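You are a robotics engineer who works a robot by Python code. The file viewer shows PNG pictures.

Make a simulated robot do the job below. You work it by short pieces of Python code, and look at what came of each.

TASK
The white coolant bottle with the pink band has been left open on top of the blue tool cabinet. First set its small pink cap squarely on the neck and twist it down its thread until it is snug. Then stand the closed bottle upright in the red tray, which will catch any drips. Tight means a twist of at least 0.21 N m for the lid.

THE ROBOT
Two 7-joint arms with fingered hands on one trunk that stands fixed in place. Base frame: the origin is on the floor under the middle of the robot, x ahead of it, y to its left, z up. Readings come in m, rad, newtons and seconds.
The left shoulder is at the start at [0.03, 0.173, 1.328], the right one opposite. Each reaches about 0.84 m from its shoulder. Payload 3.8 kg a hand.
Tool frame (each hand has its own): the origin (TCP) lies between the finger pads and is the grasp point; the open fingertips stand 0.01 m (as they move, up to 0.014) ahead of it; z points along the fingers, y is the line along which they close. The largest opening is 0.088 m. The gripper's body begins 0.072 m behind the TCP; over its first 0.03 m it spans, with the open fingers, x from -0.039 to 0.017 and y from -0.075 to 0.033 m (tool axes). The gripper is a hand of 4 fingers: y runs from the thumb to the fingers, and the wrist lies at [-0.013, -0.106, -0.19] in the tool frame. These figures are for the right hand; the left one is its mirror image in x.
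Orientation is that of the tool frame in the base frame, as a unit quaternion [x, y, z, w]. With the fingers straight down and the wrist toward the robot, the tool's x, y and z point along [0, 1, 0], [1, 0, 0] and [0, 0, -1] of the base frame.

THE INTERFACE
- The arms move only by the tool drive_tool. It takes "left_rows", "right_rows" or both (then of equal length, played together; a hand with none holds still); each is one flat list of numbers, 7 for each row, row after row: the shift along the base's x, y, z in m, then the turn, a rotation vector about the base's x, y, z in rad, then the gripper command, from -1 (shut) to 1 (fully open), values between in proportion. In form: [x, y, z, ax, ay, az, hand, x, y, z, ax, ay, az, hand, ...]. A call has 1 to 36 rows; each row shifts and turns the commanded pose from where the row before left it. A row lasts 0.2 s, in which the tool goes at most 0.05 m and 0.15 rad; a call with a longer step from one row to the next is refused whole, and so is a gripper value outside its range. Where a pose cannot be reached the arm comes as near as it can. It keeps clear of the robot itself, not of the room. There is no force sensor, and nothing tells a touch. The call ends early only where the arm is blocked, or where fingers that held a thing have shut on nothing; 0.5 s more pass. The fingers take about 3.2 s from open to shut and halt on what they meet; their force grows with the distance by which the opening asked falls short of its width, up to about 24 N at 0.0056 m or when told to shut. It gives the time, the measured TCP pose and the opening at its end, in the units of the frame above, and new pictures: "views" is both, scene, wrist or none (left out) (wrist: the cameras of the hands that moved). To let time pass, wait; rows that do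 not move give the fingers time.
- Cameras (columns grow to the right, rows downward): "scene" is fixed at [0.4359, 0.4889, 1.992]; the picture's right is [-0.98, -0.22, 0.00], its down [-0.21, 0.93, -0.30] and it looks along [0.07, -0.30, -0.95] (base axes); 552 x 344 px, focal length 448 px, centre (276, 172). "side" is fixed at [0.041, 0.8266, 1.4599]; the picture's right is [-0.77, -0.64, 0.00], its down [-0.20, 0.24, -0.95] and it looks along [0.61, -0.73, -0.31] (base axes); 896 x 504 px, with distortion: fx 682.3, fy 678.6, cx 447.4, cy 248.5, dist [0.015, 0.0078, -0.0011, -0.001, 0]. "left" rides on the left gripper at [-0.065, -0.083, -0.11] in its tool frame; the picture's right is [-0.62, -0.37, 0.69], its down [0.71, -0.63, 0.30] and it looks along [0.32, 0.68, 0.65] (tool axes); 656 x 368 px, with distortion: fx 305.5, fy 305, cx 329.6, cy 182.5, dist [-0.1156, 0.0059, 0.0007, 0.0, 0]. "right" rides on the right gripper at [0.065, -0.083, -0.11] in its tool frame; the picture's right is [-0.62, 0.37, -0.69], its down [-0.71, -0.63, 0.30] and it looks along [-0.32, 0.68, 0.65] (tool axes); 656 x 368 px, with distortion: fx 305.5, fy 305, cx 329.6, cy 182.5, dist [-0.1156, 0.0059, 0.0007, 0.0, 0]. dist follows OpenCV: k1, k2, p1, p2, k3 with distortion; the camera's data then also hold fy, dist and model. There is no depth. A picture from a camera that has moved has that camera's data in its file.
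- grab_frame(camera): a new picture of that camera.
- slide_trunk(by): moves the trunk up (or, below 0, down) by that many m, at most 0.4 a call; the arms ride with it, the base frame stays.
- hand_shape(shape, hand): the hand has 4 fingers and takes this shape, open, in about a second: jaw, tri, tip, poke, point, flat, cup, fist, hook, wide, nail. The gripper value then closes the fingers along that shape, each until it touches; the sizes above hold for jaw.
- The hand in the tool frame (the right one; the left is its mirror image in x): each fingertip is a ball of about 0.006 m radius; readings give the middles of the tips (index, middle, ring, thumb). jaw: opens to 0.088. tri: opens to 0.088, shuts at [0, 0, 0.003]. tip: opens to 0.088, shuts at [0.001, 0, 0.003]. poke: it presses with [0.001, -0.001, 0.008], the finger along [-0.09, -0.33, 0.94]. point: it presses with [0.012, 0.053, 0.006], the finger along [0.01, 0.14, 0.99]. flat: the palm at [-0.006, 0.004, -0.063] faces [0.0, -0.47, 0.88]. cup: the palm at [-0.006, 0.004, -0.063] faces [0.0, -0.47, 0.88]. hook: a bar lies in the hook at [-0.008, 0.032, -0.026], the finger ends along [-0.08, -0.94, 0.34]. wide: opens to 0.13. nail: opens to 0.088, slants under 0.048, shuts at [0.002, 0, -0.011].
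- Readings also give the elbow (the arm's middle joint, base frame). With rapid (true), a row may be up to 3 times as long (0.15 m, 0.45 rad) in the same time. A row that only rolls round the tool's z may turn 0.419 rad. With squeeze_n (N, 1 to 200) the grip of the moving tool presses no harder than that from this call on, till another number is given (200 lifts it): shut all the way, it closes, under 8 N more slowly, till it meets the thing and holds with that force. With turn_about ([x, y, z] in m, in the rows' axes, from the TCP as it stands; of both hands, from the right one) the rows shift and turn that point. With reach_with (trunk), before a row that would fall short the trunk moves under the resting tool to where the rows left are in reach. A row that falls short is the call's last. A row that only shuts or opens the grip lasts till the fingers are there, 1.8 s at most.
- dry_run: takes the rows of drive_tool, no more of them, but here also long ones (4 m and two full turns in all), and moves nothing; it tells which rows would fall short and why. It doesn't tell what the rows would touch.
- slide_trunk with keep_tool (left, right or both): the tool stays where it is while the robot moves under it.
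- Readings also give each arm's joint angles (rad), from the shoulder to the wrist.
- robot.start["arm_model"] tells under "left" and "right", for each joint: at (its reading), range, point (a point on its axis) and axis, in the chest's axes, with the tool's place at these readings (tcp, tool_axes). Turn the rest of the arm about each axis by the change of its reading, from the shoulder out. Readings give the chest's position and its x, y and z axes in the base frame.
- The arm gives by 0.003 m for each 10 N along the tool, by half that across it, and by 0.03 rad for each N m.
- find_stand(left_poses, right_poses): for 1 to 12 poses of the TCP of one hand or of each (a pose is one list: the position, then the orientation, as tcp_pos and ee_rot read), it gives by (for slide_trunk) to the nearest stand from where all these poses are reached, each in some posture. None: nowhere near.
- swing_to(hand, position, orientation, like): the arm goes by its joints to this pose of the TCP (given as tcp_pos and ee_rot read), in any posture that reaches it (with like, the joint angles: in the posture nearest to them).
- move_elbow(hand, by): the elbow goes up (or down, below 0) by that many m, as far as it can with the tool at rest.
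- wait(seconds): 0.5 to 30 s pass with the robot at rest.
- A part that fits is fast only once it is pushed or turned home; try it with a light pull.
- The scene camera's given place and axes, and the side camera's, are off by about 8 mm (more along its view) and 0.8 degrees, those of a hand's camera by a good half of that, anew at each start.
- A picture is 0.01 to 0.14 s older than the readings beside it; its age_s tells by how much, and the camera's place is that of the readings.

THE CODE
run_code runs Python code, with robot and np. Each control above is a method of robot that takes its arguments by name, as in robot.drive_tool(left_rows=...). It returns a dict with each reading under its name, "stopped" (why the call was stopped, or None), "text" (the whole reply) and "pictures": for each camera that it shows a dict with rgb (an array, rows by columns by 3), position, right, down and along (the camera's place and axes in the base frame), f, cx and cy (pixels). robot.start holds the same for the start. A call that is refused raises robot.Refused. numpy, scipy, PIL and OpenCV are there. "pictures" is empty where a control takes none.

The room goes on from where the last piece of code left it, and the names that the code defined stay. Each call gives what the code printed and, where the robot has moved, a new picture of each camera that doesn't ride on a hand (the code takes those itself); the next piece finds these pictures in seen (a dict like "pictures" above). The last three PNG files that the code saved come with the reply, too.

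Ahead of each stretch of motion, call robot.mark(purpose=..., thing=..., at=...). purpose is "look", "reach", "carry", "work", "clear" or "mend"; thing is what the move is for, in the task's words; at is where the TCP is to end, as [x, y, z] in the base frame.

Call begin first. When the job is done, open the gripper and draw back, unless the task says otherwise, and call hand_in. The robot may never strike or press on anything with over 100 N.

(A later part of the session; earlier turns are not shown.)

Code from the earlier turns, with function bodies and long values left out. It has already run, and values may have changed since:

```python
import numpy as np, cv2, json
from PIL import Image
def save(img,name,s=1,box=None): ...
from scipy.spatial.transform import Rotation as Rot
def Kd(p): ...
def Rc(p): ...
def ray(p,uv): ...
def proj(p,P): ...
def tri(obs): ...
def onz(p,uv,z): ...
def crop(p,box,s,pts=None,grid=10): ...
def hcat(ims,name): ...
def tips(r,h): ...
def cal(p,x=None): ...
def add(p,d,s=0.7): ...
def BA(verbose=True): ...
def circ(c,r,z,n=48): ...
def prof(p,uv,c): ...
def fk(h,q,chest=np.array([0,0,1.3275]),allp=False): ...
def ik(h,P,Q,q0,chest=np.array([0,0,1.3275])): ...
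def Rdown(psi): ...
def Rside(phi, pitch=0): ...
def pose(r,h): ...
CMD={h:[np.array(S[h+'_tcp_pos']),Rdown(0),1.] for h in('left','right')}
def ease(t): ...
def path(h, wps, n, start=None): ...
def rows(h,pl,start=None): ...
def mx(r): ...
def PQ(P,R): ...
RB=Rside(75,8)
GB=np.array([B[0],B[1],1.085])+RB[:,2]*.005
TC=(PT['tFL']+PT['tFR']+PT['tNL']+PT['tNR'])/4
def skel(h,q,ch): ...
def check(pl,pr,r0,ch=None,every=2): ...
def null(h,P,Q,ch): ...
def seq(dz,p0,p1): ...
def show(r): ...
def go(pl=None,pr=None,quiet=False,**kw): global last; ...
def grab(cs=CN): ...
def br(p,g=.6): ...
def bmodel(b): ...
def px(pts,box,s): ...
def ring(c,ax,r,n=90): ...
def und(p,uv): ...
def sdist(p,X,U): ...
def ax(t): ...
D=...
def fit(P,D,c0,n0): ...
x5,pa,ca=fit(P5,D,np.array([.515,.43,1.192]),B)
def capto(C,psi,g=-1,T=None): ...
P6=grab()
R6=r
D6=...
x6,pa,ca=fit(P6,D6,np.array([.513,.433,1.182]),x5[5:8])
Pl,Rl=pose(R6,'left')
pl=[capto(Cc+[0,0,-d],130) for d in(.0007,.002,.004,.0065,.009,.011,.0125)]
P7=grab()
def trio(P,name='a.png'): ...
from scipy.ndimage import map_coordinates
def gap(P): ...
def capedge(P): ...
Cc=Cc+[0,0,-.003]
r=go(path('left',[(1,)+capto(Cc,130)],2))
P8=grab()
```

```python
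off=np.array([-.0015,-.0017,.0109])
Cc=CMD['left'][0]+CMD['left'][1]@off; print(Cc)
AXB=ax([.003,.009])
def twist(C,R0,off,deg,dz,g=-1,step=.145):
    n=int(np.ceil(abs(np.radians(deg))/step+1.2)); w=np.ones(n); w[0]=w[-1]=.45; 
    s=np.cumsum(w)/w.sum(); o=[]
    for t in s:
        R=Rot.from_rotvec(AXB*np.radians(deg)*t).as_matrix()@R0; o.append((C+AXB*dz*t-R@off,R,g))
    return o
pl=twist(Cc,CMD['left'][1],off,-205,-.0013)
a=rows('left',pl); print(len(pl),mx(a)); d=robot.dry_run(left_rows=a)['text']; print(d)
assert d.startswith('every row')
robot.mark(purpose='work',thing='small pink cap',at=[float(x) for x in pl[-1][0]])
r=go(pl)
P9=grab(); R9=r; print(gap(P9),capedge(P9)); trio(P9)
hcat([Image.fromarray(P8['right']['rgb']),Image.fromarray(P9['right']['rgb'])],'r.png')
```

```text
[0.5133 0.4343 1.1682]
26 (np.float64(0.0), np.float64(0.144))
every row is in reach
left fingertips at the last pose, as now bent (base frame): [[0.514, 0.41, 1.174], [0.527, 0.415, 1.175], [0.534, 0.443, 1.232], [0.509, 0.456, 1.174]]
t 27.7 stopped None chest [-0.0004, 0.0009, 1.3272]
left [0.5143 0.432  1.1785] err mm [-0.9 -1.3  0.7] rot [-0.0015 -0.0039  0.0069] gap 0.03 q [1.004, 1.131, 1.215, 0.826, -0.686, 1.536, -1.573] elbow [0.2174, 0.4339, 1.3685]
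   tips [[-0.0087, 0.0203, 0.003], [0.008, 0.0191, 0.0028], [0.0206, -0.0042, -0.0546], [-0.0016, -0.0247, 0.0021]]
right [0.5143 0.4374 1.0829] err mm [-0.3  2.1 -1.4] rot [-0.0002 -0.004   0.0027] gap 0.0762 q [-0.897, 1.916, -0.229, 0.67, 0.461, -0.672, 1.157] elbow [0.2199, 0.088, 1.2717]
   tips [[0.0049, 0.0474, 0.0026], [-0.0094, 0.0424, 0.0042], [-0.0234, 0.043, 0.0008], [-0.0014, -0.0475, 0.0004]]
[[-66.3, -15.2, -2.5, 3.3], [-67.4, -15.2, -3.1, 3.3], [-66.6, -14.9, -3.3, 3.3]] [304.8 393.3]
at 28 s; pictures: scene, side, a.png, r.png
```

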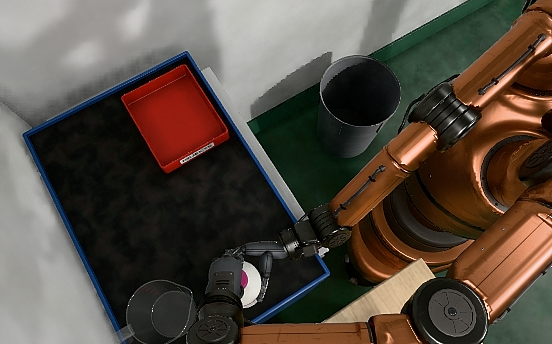

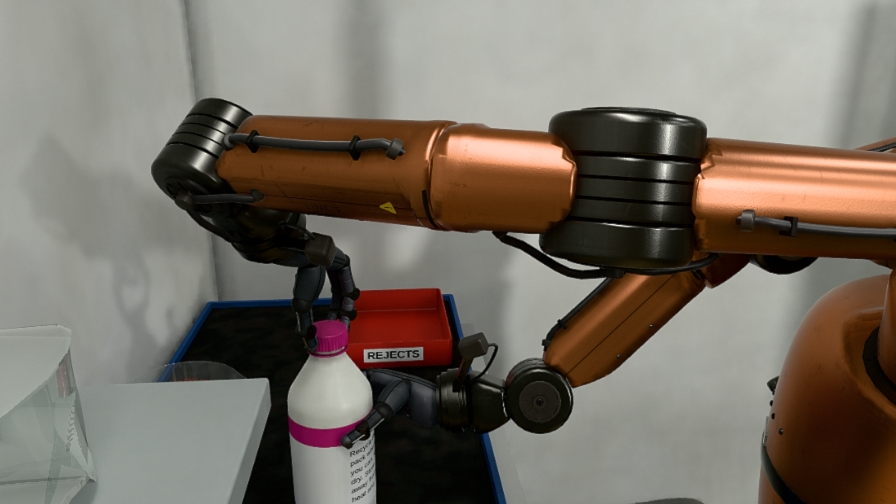

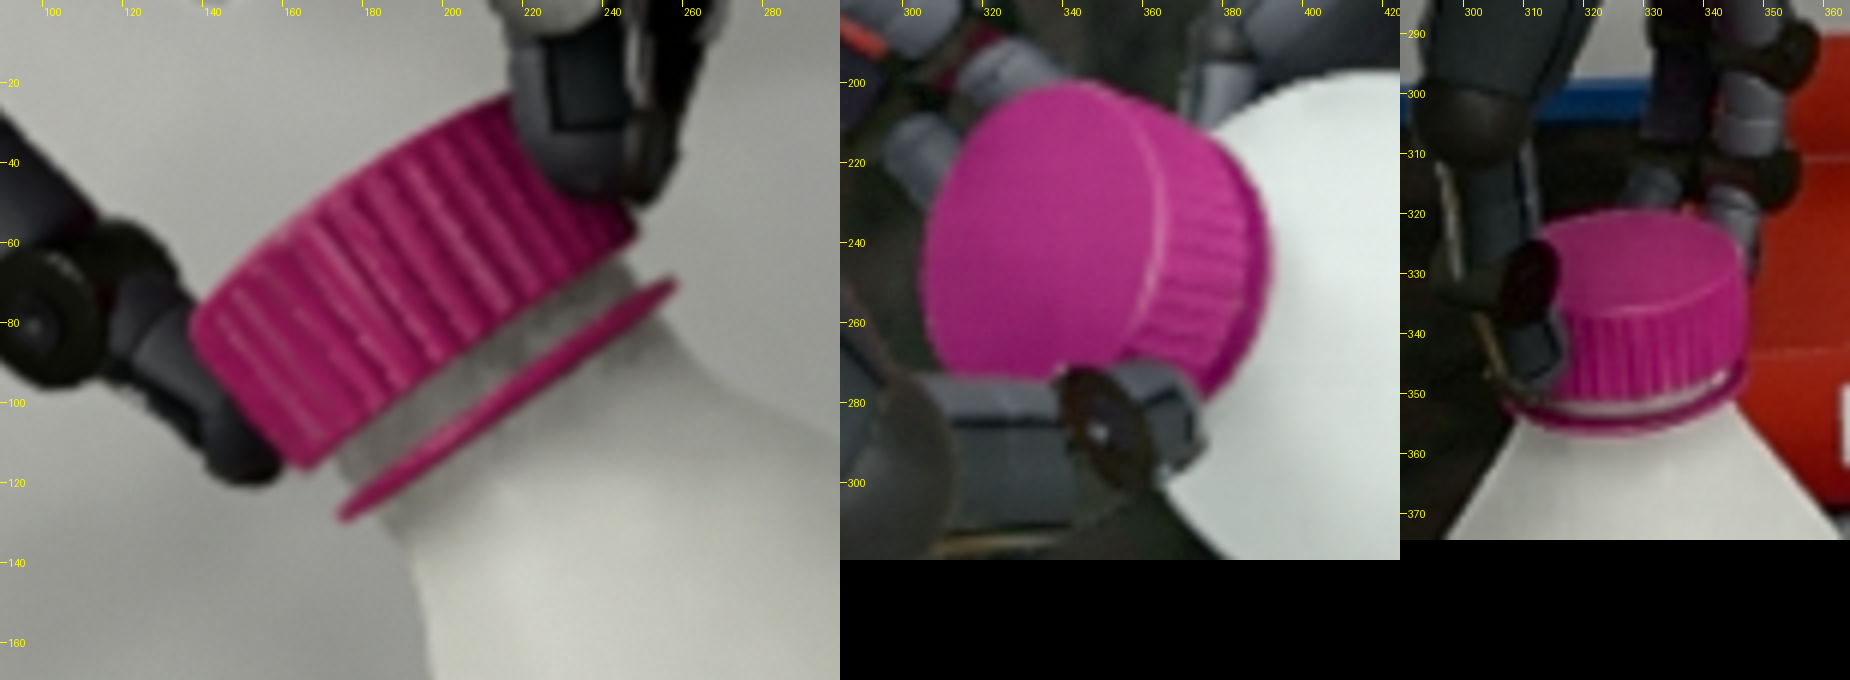

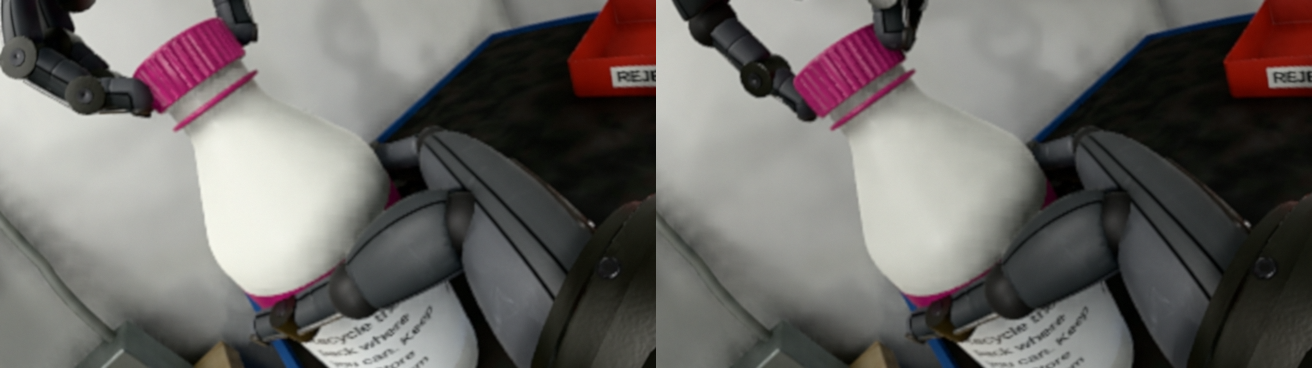

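```python
Tb=Rot.from_rotvec(np.cross([0,0,1],AXB)).as_matrix()
Pc=np.array([.5130,.4335,1.179])
p0,R0,_=CMD['left']
pl=[(p0,R0,.35),(Pc,Tb@Rdown(-72),.35)]
w=np.ones(14); w[0]=.6; w[-1]=.5
pl+=[(Pc,Tb@Rdown(-72+202*t),.35) for t in np.cumsum(w)/w.sum()]
a=rows('left',pl); print(len(pl),mx(a)); d=robot.dry_run(left_rows=a)['text']; print(d)
assert d.startswith('every row')
robot.mark(purpose='work',thing='small pink cap',at=[float(x) for x in Pc])
r=go(pl)
P10=grab(); R10=r; print(gap(P10),capedge(P10)); trio(P10)
hcat([Image.fromarray(P10['left']['rgb']),Image.fromarray(P10['right']['rgb'])],'r.png')
```

```text
16 (np.float64(0.002), np.float64(0.269))
every row is in reach
left fingertips at the last pose, as now bent (base frame): [[0.506, 0.453, 1.175], [0.495, 0.442, 1.175], [0.5, 0.416, 1.234], [0.53, 0.414, 1.177]]
t 32.3 stopped None chest [-0.0003, 0.0009, 1.3269]
left [0.5138 0.4319 1.1786] err mm [ 0.8 -1.6 -0.4] rot [-0.005   0.0004  0.0061] gap 0.0599 q [0.124, 0.906, -0.288, 1.061, -0.686, 1.443, 2.201] elbow [0.3007, 0.2745, 1.4738]
   tips [[-0.0081, 0.0364, 0.0027], [0.0067, 0.035, 0.0031], [0.0218, -0.0066, -0.0466], [0.0006, -0.0371, 0.0031]]
right [0.5146 0.4374 1.0828] err mm [-0.   2.1 -1.5] rot [-0.0019 -0.0018  0.0026] gap 0.0764 q [-0.897, 1.915, -0.229, 0.674, 0.457, -0.67, 1.161] elbow [0.2191, 0.0858, 1.2724]
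   tips [[0.0049, 0.0474, 0.0026], [-0.0094, 0.0424, 0.0042], [-0.0234, 0.043, 0.0008], [-0.0001, -0.0486, 0.001]]
[[-66.5, -15.5, -2.8, 3.1], [-67.5, -15.2, -3.2, 3.1], [-66.7, -15.1, -3.3, 3.0]] [300.8 384.4]
at 32 s; pictures: scene, side, a.png, r.png
```

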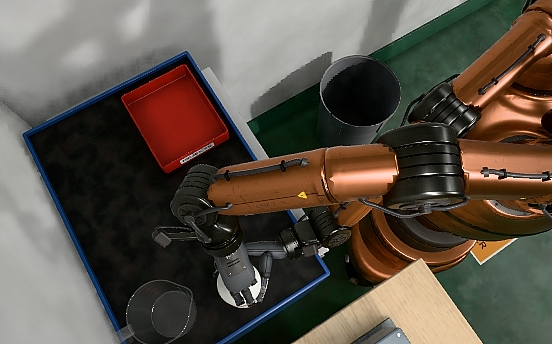

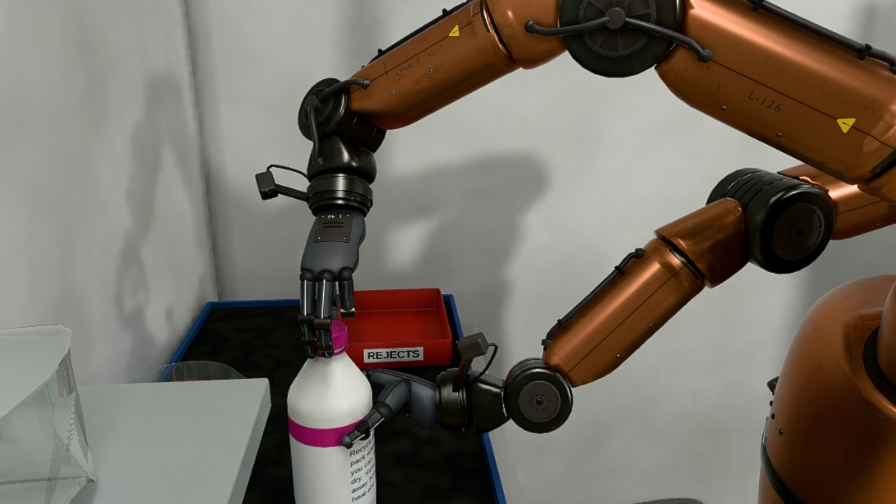

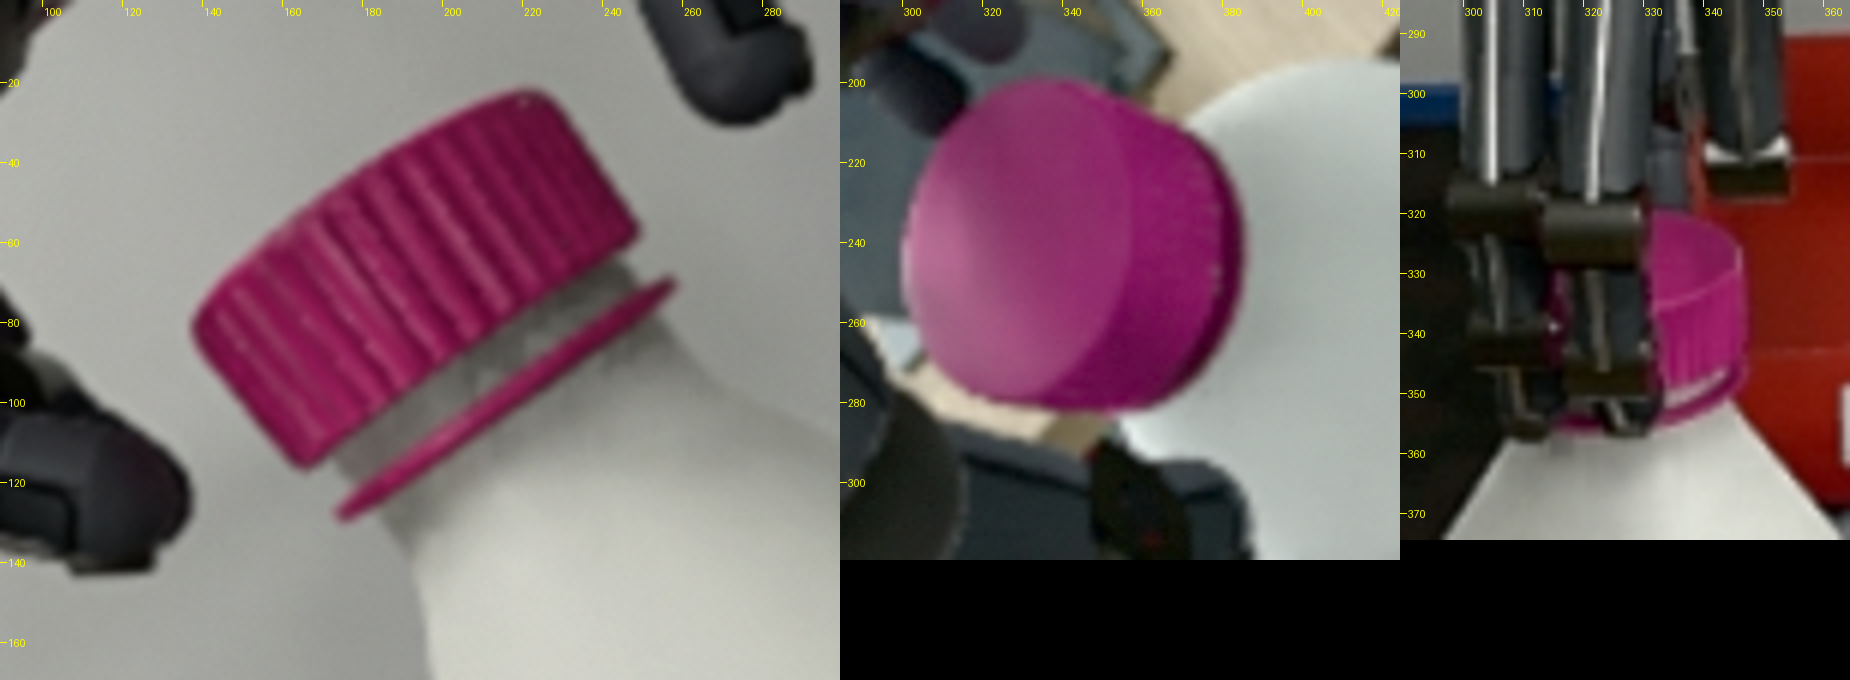

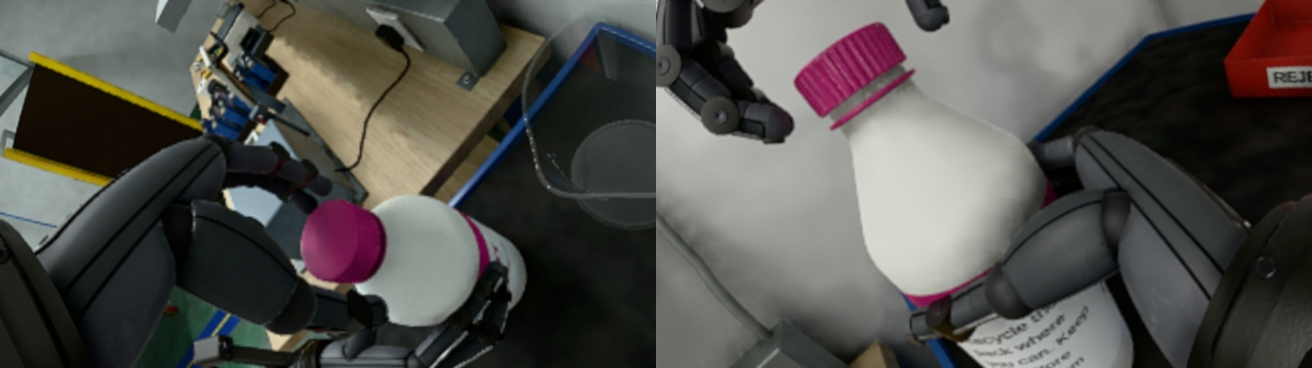

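```python
def shift(a,b,box):
    x0,y0,x1,y1=box
    A=cv2.cvtColor(a['rgb'],cv2.COLOR_RGB2GRAY).astype('float32'); Bq=cv2.cvtColor(b['rgb'],cv2.COLOR_RGB2GRAY).astype('float32')
    W=np.array([[1,0,x0],[0,1,y0]],'float32')
    try: cc,W=cv2.findTransformECC(A[y0:y1,x0:x1].copy(),Bq,W,cv2.MOTION_TRANSLATION,(3,100,1e-6),None,5)
    except cv2.error: return None
    return (W[:,2]-[x0,y0]).round(2),round(cc,3)
def status(P,ref):
    g=gap(P); print(g,'gap px',np.mean([k[-2]-k[-3] for k in g if len(k)>=3]).round(2),capedge(P))
    print('bg label',shift(ref['right'],P['right'],(560,50,640,105)),'bg left',shift(ref['right'],P['right'],(60,300,170,360)),'text',shift(ref['right'],P['right'],(375,325,470,360)),'side text',shift(ref['side'],P['side'],(348,455,372,498)))
status(P9,P10); status(P8,P10)
Pc=Pc+[-.0005,.0004,0]
r=go([(Pc,Tb@Rdown(130),.2),(Pc,Tb@Rdown(130),-1)],squeeze_n=18)
P11=grab(); status(P11,P10)
def tw(deg,dz):
    global Pc
    pl=twist(Pc,CMD['left'][1],np.zeros(3),deg,dz); Pc=pl[-1][0]; return go(pl)
r=tw(-80,-.0014)
P12=grab(); status(P12,P10); trio(P12)
hcat([Image.fromarray(P12['left']['rgb']),Image.fromarray(P12['right']['rgb'])],'r.png')
```

```text
[[-66.3, -15.2, -2.5, 3.3], [-67.4, -15.2, -3.1, 3.3], [-66.6, -14.9, -3.3, 3.3]] gap px 12.13 [304.8 393.3]
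bg label (array([-0.39, -0.03]), 0.998) bg left (array([-0.33,  0.22]), 0.983) text (array([0.08, 0.03]), 0.985) side text (array([0.02, 0.18]), 0.982)
[[-74.1, -22.6, -2.1, 3.2], [-74.8, -22.6, -2.9, 3.2], [-73.9, -22.2, -3.1, 3.0]] gap px 19.77 [304.8 385.4 389.  393.8]
bg label (array([-0.37, -0.73]), 0.998) bg left (array([0.2 , 0.44]), 0.998) text (array([ 0.39, -0.42]), 0.994) side text (array([ 0.07, -0.2 ]), 0.984)
t 34.4 stopped None chest [-0.0001, 0.0009, 1.3269]
left [0.5134 0.4329 1.1781] err mm [ 0.9 -1.  -0.9] rot [-0.0043 -0.0015 -0.0002] gap 0.0331 q [0.124, 0.901, -0.29, 1.068, -0.688, 1.438, 2.197] elbow [0.2994, 0.2733, 1.4771]
   tips [[-0.0076, 0.0215, 0.0028], [0.0081, 0.0221, 0.0029], [0.0212, -0.006, -0.0501], [-0.0003, -0.0229, 0.0018]]
right [0.5148 0.4371 1.0829] err mm [ 0.2  1.8 -1.4] rot [-0.0002 -0.004   0.0027] gap 0.0793 q [-0.897, 1.913, -0.229, 0.674, 0.457, -0.672, 1.161] elbow [0.2191, 0.0858, 1.2724]
   tips [[0.005, 0.0492, 0.0017], [-0.0097, 0.0418, 0.0038], [-0.0232, 0.0424, 0.0014], [-0.0018, -0.0485, 0.0004]]
[[-66.5, -15.3, -2.6, 3.2], [-67.3, -15.3, -3.2, 3.2], [-66.4, -14.9, -3.2, 3.1]] gap px 12.17 [301.6 386.4]
bg label (array([0.07, 0.34]), 0.999) bg left (array([-0.33,  0.43]), 0.997) text (array([-0.04,  0.27]), 0.995) side text (array([ 0.09, -0.16]), 0.985)
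t 37.1 stopped None chest [-0.0003, 0.0008, 1.3272]
left [0.513  0.4328 1.1777] err mm [ 0.5 -1.1  0.1] rot [-0.0004  0.0005  0.0129] gap 0.0297 q [0.22, 0.508, -0.208, 1.765, -1.354, 0.469, 1.587] elbow [0.2089, 0.3091, 1.5586]
   tips [[-0.0069, 0.0232, 0.0032], [0.009, 0.02, 0.0028], [0.0206, -0.0042, -0.0552], [-0.0041, -0.0222, 0.0024]]
right [0.5151 0.4354 1.0827] err mm [ 0.5  0.1 -1.6] rot [-0.0042 -0.0024 -0.0096] gap 0.0805 q [-0.899, 1.915, -0.225, 0.674, 0.476, -0.675, 1.143] elbow [0.2178, 0.0857, 1.2741]
   tips [[0.0041, 0.0492, 0.0027], [-0.0095, 0.0425, 0.0034], [-0.0226, 0.0433, 0.0008], [-0.0001, -0.0473, 0.0021]]
[[-65.4, -14.2, -4.1, 1.8], [-69.4, -14.1, -4.4, 2.0], [-35.2, -13.7, -4.4, 2.4]] gap px 9.7 [303.6 390. ]
bg label (array([-3.71,  0.8 ]), 0.994) bg left (array([-2.36,  2.48]), 0.995) text (array([-3.42, -0.26]), 0.981) side text (array([-1.49, -0.26]), 0.974)
at 37 s; pictures: scene, side, a.png, r.png
```

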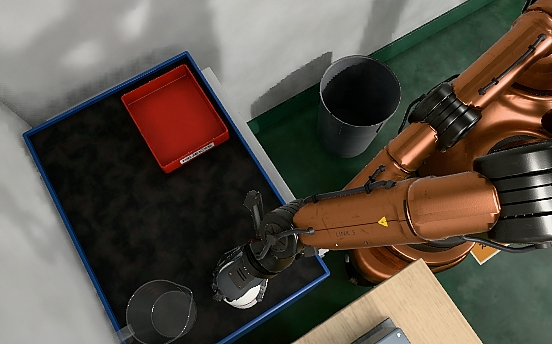

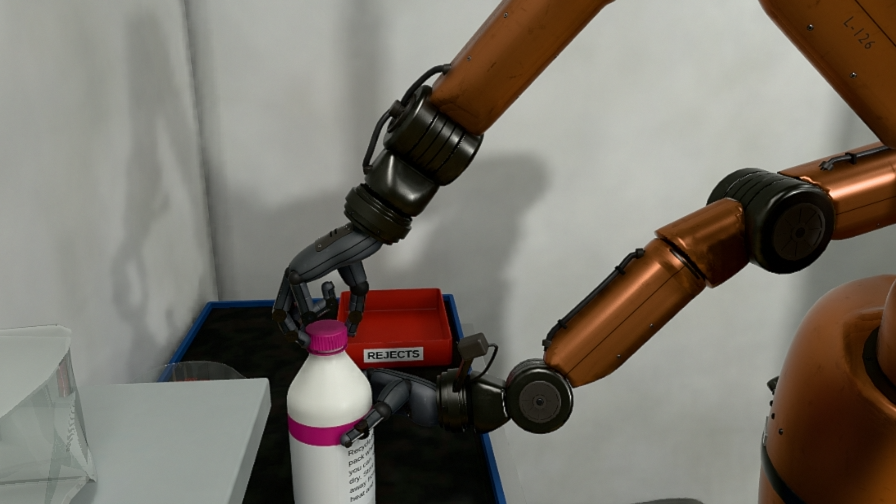

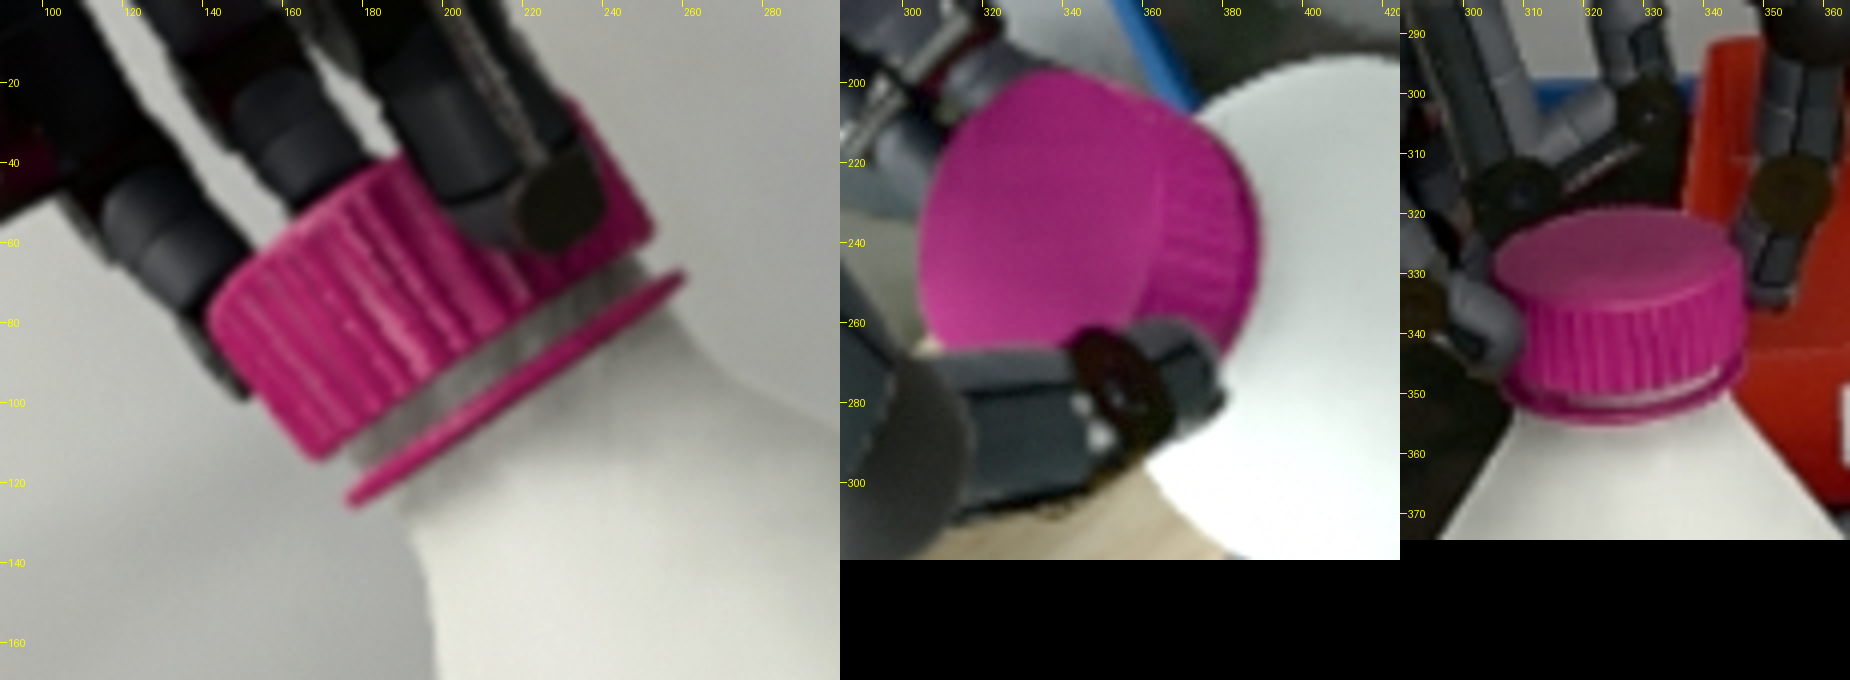

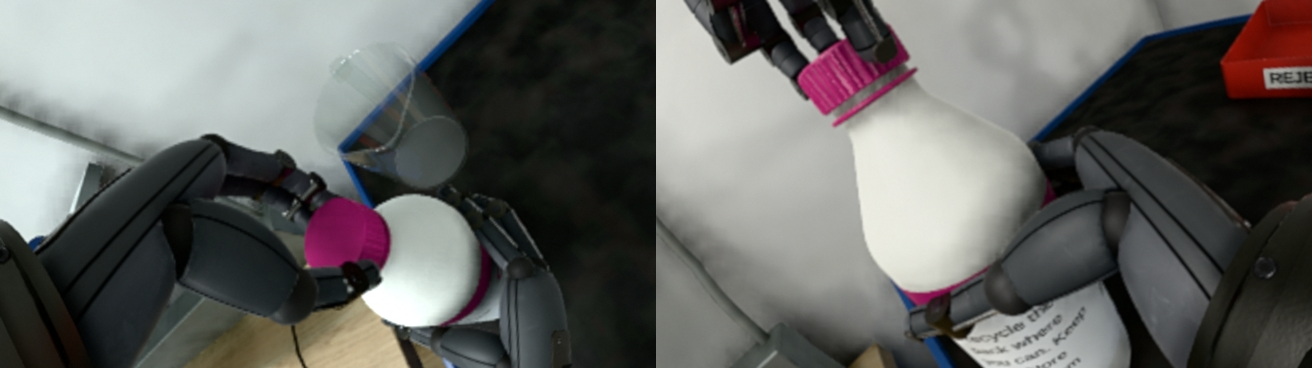

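```python
def yaw_est(ref,P):
    # turn of the right hand about z through its TCP, from background patches
    c=cal(ref['right']); o=[]
    for box,z in(((560,50,640,105),.985),((470,20,540,60),.97)):
        s=shift(ref['right'],P['right'],box); uv=np.array([(box[0]+box[2])/2,(box[1]+box[3])/2]); X=onz(c,uv,z)
        X2=GB+Rot.from_rotvec([0,0,-.01]).apply(X-GB); J=(proj(c,X2)[0]-proj(c,X)[0])/.01
        o.append(round(float(J@s[0]/(J@J)),4))
    return o
print(yaw_est(P10,P12))
r=tw(-14,0)
P13=grab(); status(P13,P10); print(yaw_est(P10,P13)); trio(P13)
hcat([crop(br(P['side'],.8),(295,305,360,365),12,None,10) for P in(P12,P13)],'l.png')
hcat([crop(br(P['right'],1),(120,10,280,140),5,None,20) for P in(P12,P13)],'r.png')
```

```text
[-0.0118, -0.0105]
t 38.1 stopped None chest [-0.0002, 0.0012, 1.3272]
left [0.5129 0.4347 1.1778] err mm [0.4 0.8 0.2] rot [0.0091 0.0016 0.0196] gap 0.0298 q [0.302, 0.478, -0.168, 1.784, -1.354, 0.309, 1.342] elbow [0.2033, 0.3214, 1.5608]
   tips [[-0.0069, 0.0232, 0.0032], [0.009, 0.02, 0.0028], [0.0206, -0.0042, -0.0552], [-0.0045, -0.0217, 0.0038]]
right [0.5155 0.4353 1.0824] err mm [ 0.9 -0.  -1.9] rot [-0.004  -0.0008 -0.0156] gap 0.0777 q [-0.901, 1.915, -0.223, 0.674, 0.489, -0.677, 1.133] elbow [0.2178, 0.0857, 1.2741]
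   tips [[0.0046, 0.0473, 0.004], [-0.0095, 0.0425, 0.0034], [-0.0226, 0.0433, 0.0008], [-0.0001, -0.0473, 0.0021]]
[[-64.8, -14.1, -3.8, 1.9], [-25.8, -14.0, -4.7, 2.1], [-23.9, -13.7, -4.6, 2.1]] gap px 9.57 [302.8 389.4]
bg label (array([-6.07,  0.41]), 0.995) bg left (array([-4.07,  4.39]), 0.99) text (array([-9.8 ,  1.88]), 0.931) side text (array([-4.69,  1.3 ]), 0.92)
[-0.0192, -0.0172]
at 38 s; pictures: scene, side, a.png, l.png, r.png
```

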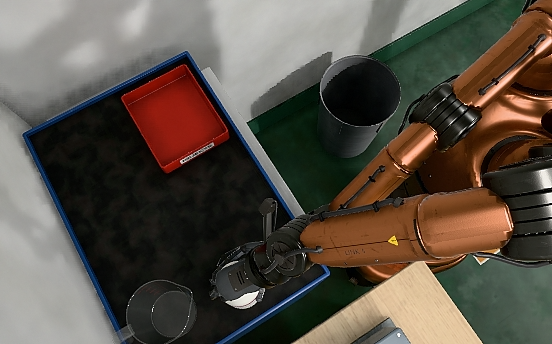

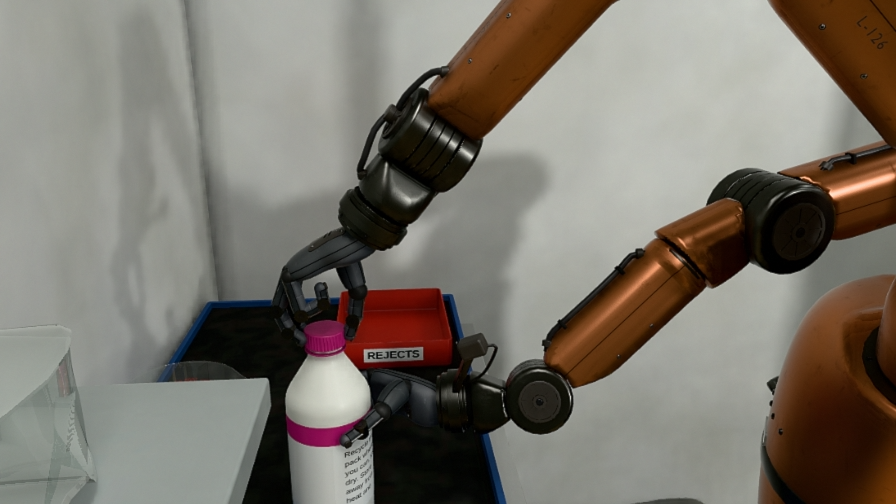

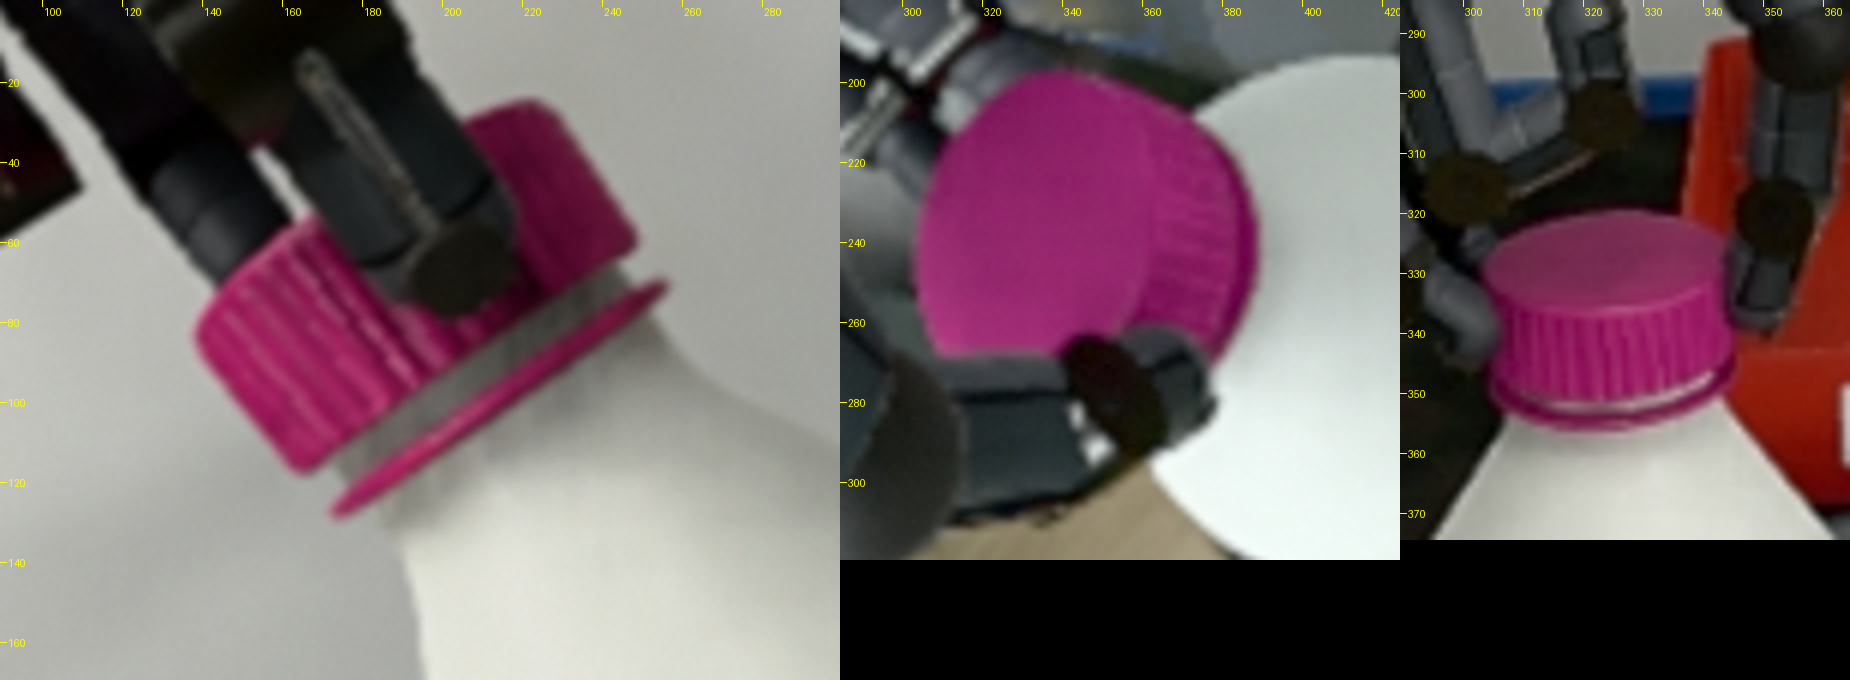

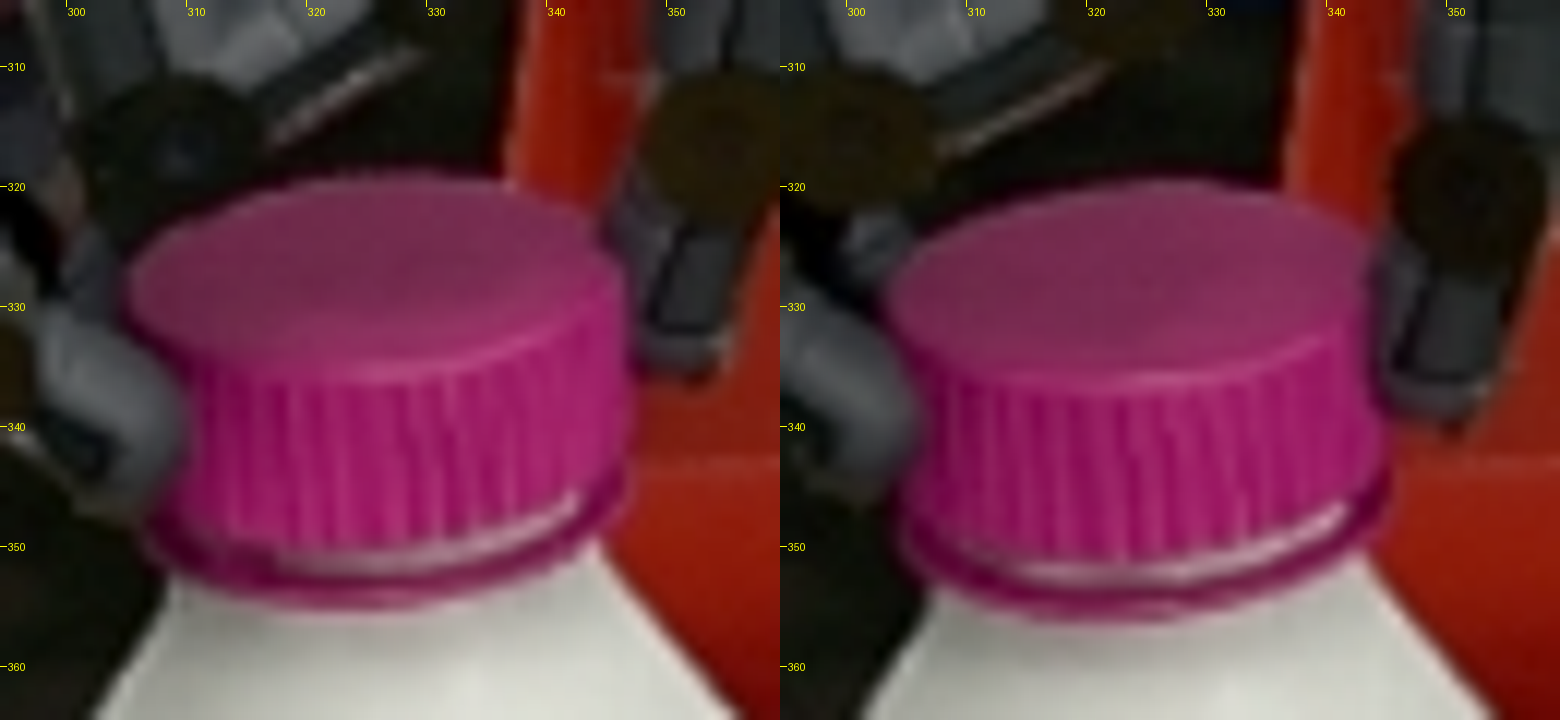

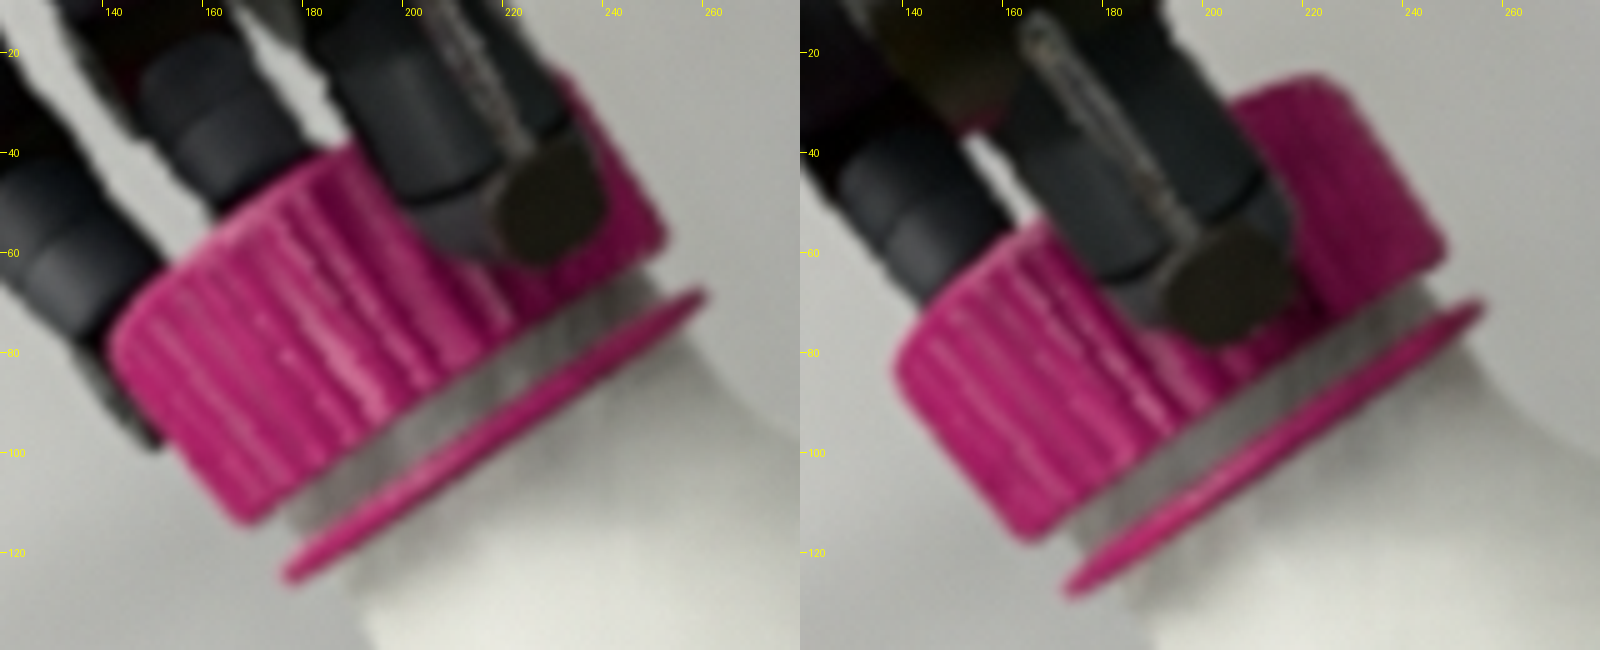

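```python
p0,R0,_=CMD['left']
LE=np.array([.45,.45,1.33])
pl=[(p0,R0,.4)]; pl+=path('left',[(.3,p0+[0,0,.045],R0,.7),(1,LE,Rdown(25),1)],8,pl[-1])
a=rows('left',pl); print(mx(a)); d=robot.dry_run(left_rows=a)['text']; assert d.startswith('every row'),d
robot.mark(purpose='clear',thing='small pink cap',at=[float(x) for x in LE])
r=go(pl)
P14=grab(); R14=r; status(P14,P10); print(yaw_est(P10,P14)); trio(P14)
for tgt,phi in((TC[:2],43),(TC[:2]+[-.012,0],43)):
    RT=Rside(phi,8); GT=np.r_[tgt,1.0843]+np.r_[RT[:2,2],0]*.005
    pr=path('right',[(.2,GB+[.005,-.008,.05],RB,-1),(.5,[.635,.28,1.165],Rside(61,8),-1),(.85,GT+[0,0,.07],RT,-1),(1,GT+[0,0,.003],RT,-1)],30)
    pr+=path('right',[(1,GT-RT[:,2]*.13+[0,0,.04],RT,1)],6,pr[-1])
    print(mx(rows('right',pr)),robot.dry_run(right_rows=rows('right',pr))['text'])
```

```text
(np.float64(0.028), np.float64(0.044))
t 41.2 stopped None chest [-0.0003, 0.0011, 1.3272]
left [0.4484 0.4494 1.3278] err mm [-1.6 -0.6 -2.2] rot [0.0028 0.0006 0.0012] gap 0.0879 q [0.66, 0.084, 0.199, 1.794, -0.508, 0.49, 0.211] elbow [0.0823, 0.3109, 1.617]
   tips [[-0.0066, 0.0497, 0.002], [0.0065, 0.0501, 0.0022], [0.0206, -0.0065, -0.0473], [0.0005, -0.0499, 0.0014]]
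right [0.5148 0.4369 1.0833] err mm [ 0.2  1.6 -1. ] rot [-0.0022 -0.0039  0.0007] gap 0.0774 q [-0.895, 1.916, -0.229, 0.67, 0.457, -0.67, 1.159] elbow [0.2155, 0.086, 1.27]
   tips [[0.0055, 0.0467, 0.0028], [-0.0095, 0.0425, 0.0034], [-0.0226, 0.0433, 0.0008], [-0.0013, -0.048, 0.0016]]
[[-63.7, -13.1, -2.9, 3.0], [-64.2, -12.8, -3.6, 3.2], [-63.1, -12.5, -3.6, 2.8]] gap px 9.43 []
bg label (array([0.28, 0.18]), 0.996) bg left (array([-0.42, -0.18]), 0.981) text (array([-7.6 ,  1.48]), 0.964) side text (array([-3.55,  1.53]), 0.963)
[0.0009, 0.0004]
(np.float64(0.039), np.float64(0.039)) every row is in reach
right fingertips at the last pose, as now bent (base frame): [[0.719, -0.036, 1.147], [0.716, -0.035, 1.133], [0.712, -0.038, 1.119], [0.653, 0.031, 1.141]]
(np.float64(0.038), np.float64(0.039)) every row is in reach
right fingertips at the last pose, as now bent (base frame): [[0.707, -0.036, 1.147], [0.704, -0.035, 1.133], [0.7, -0.038, 1.119], [0.641, 0.031, 1.141]]
at 41 s; pictures: scene, side, a.png
```

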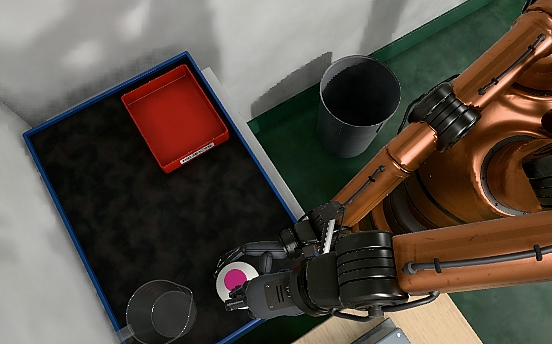

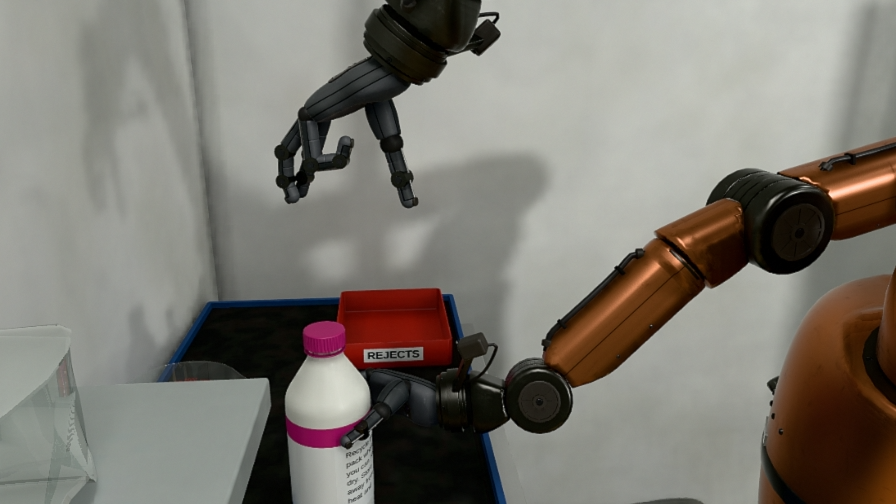

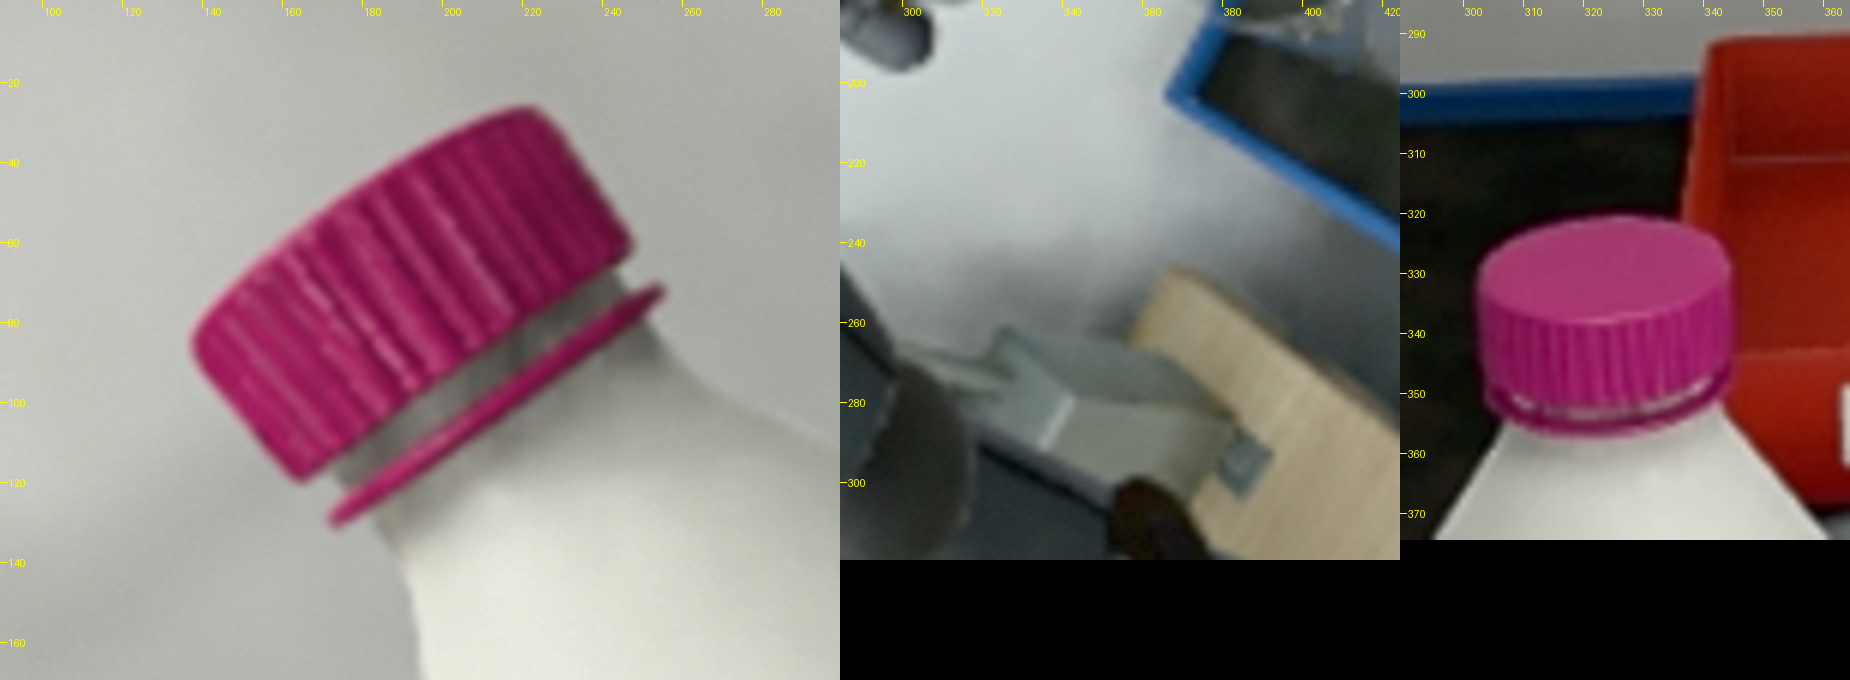

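```python
RT=Rside(43,8); GT=np.r_[TC[:2]+[-.006,0],1.0843]+np.r_[RT[:2,2],0]*.003
prA=path('right',[(.12,GB+[.001,-.001,.022],RB,-1),(.27,GB+[.022,-.028,.068],Rside(72.5,8),-1),(.6,[.645,.27,1.168],Rside(59,8),-1),(1,GT+[0,0,.068],RT,-1)],26)
print(mx(rows('right',prA)),np.array([p for p,_,_ in prA]).round(3).tolist())
d=robot.dry_run(right_rows=rows('right',prA))['text']; assert d.startswith('every row'),d
robot.mark(purpose='carry',thing='closed coolant bottle',at=[float(x) for x in GT])
r=go(None,prA[:10],squeeze_n=22)
P15=grab(); R15=r; status(P15,P14)
hcat([Image.fromarray(P14['right']['rgb']),Image.fromarray(P15['right']['rgb'])],'r.png')
save(P15['left']['rgb'],'l.png',2)
```

```text
(np.float64(0.03), np.float64(0.036)) [[0.515, 0.435, 1.087], [0.515, 0.435, 1.09], [0.515, 0.435, 1.095], [0.515, 0.435, 1.102], [0.516, 0.434, 1.11], [0.52, 0.429, 1.124], [0.526, 0.421, 1.139], [0.534, 0.41, 1.151], [0.544, 0.398, 1.155], [0.557, 0.382, 1.159], [0.573, 0.362, 1.162], [0.591, 0.34, 1.165], [0.609, 0.317, 1.166], [0.628, 0.293, 1.168], [0.645, 0.27, 1.168], [0.661, 0.248, 1.168], [0.676, 0.227, 1.167], [0.69, 0.206, 1.166], [0.704, 0.185, 1.165], [0.717, 0.166, 1.163], [0.73, 0.147, 1.162], [0.741, 0.13, 1.16], [0.751, 0.114, 1.158], [0.759, 0.101, 1.156], [0.766, 0.089, 1.154], [0.772, 0.08, 1.152]]
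t 43.7 stopped None chest [0.0005, 0.0018, 1.3311]
left [0.4493 0.4506 1.3297] err mm [-0.7  0.6 -0.3] rot [0.0011 0.0017 0.0012] gap 0.0879 q [0.658, 0.087, 0.197, 1.798, -0.513, 0.483, 0.218] elbow [0.083, 0.3154, 1.6186]
   tips [[-0.0066, 0.0497, 0.002], [0.0065, 0.0501, 0.0022], [0.0206, -0.0065, -0.0473], [0.0005, -0.0499, 0.0014]]
right [0.5569 0.3848 1.1576] err mm [-0.2  2.9 -1.3] rot [-0.0023  0.0031 -0.0012] gap 0.0841 q [-0.899, 1.623, -0.264, 1.038, 0.466, -0.74, 1.211] elbow [0.2361, 0.0716, 1.3666]
   tips [[0.0055, 0.0467, 0.0028], [-0.0099, 0.0422, 0.0045], [-0.0228, 0.0432, 0.0014], [-0.0014, -0.0485, 0.0019]]
[[-60.1, -10.7, -0.4, 5.1], [-60.5, -10.8, -1.4, 4.8], [-59.2, -10.6, -1.9, 4.5]] gap px 9.47 []
bg label None bg left (array([  7.74, -25.72]), 0.7) text (array([2.55, 1.01]), 0.886) side text None
at 44 s; pictures: scene, side, r.png, l.png
```

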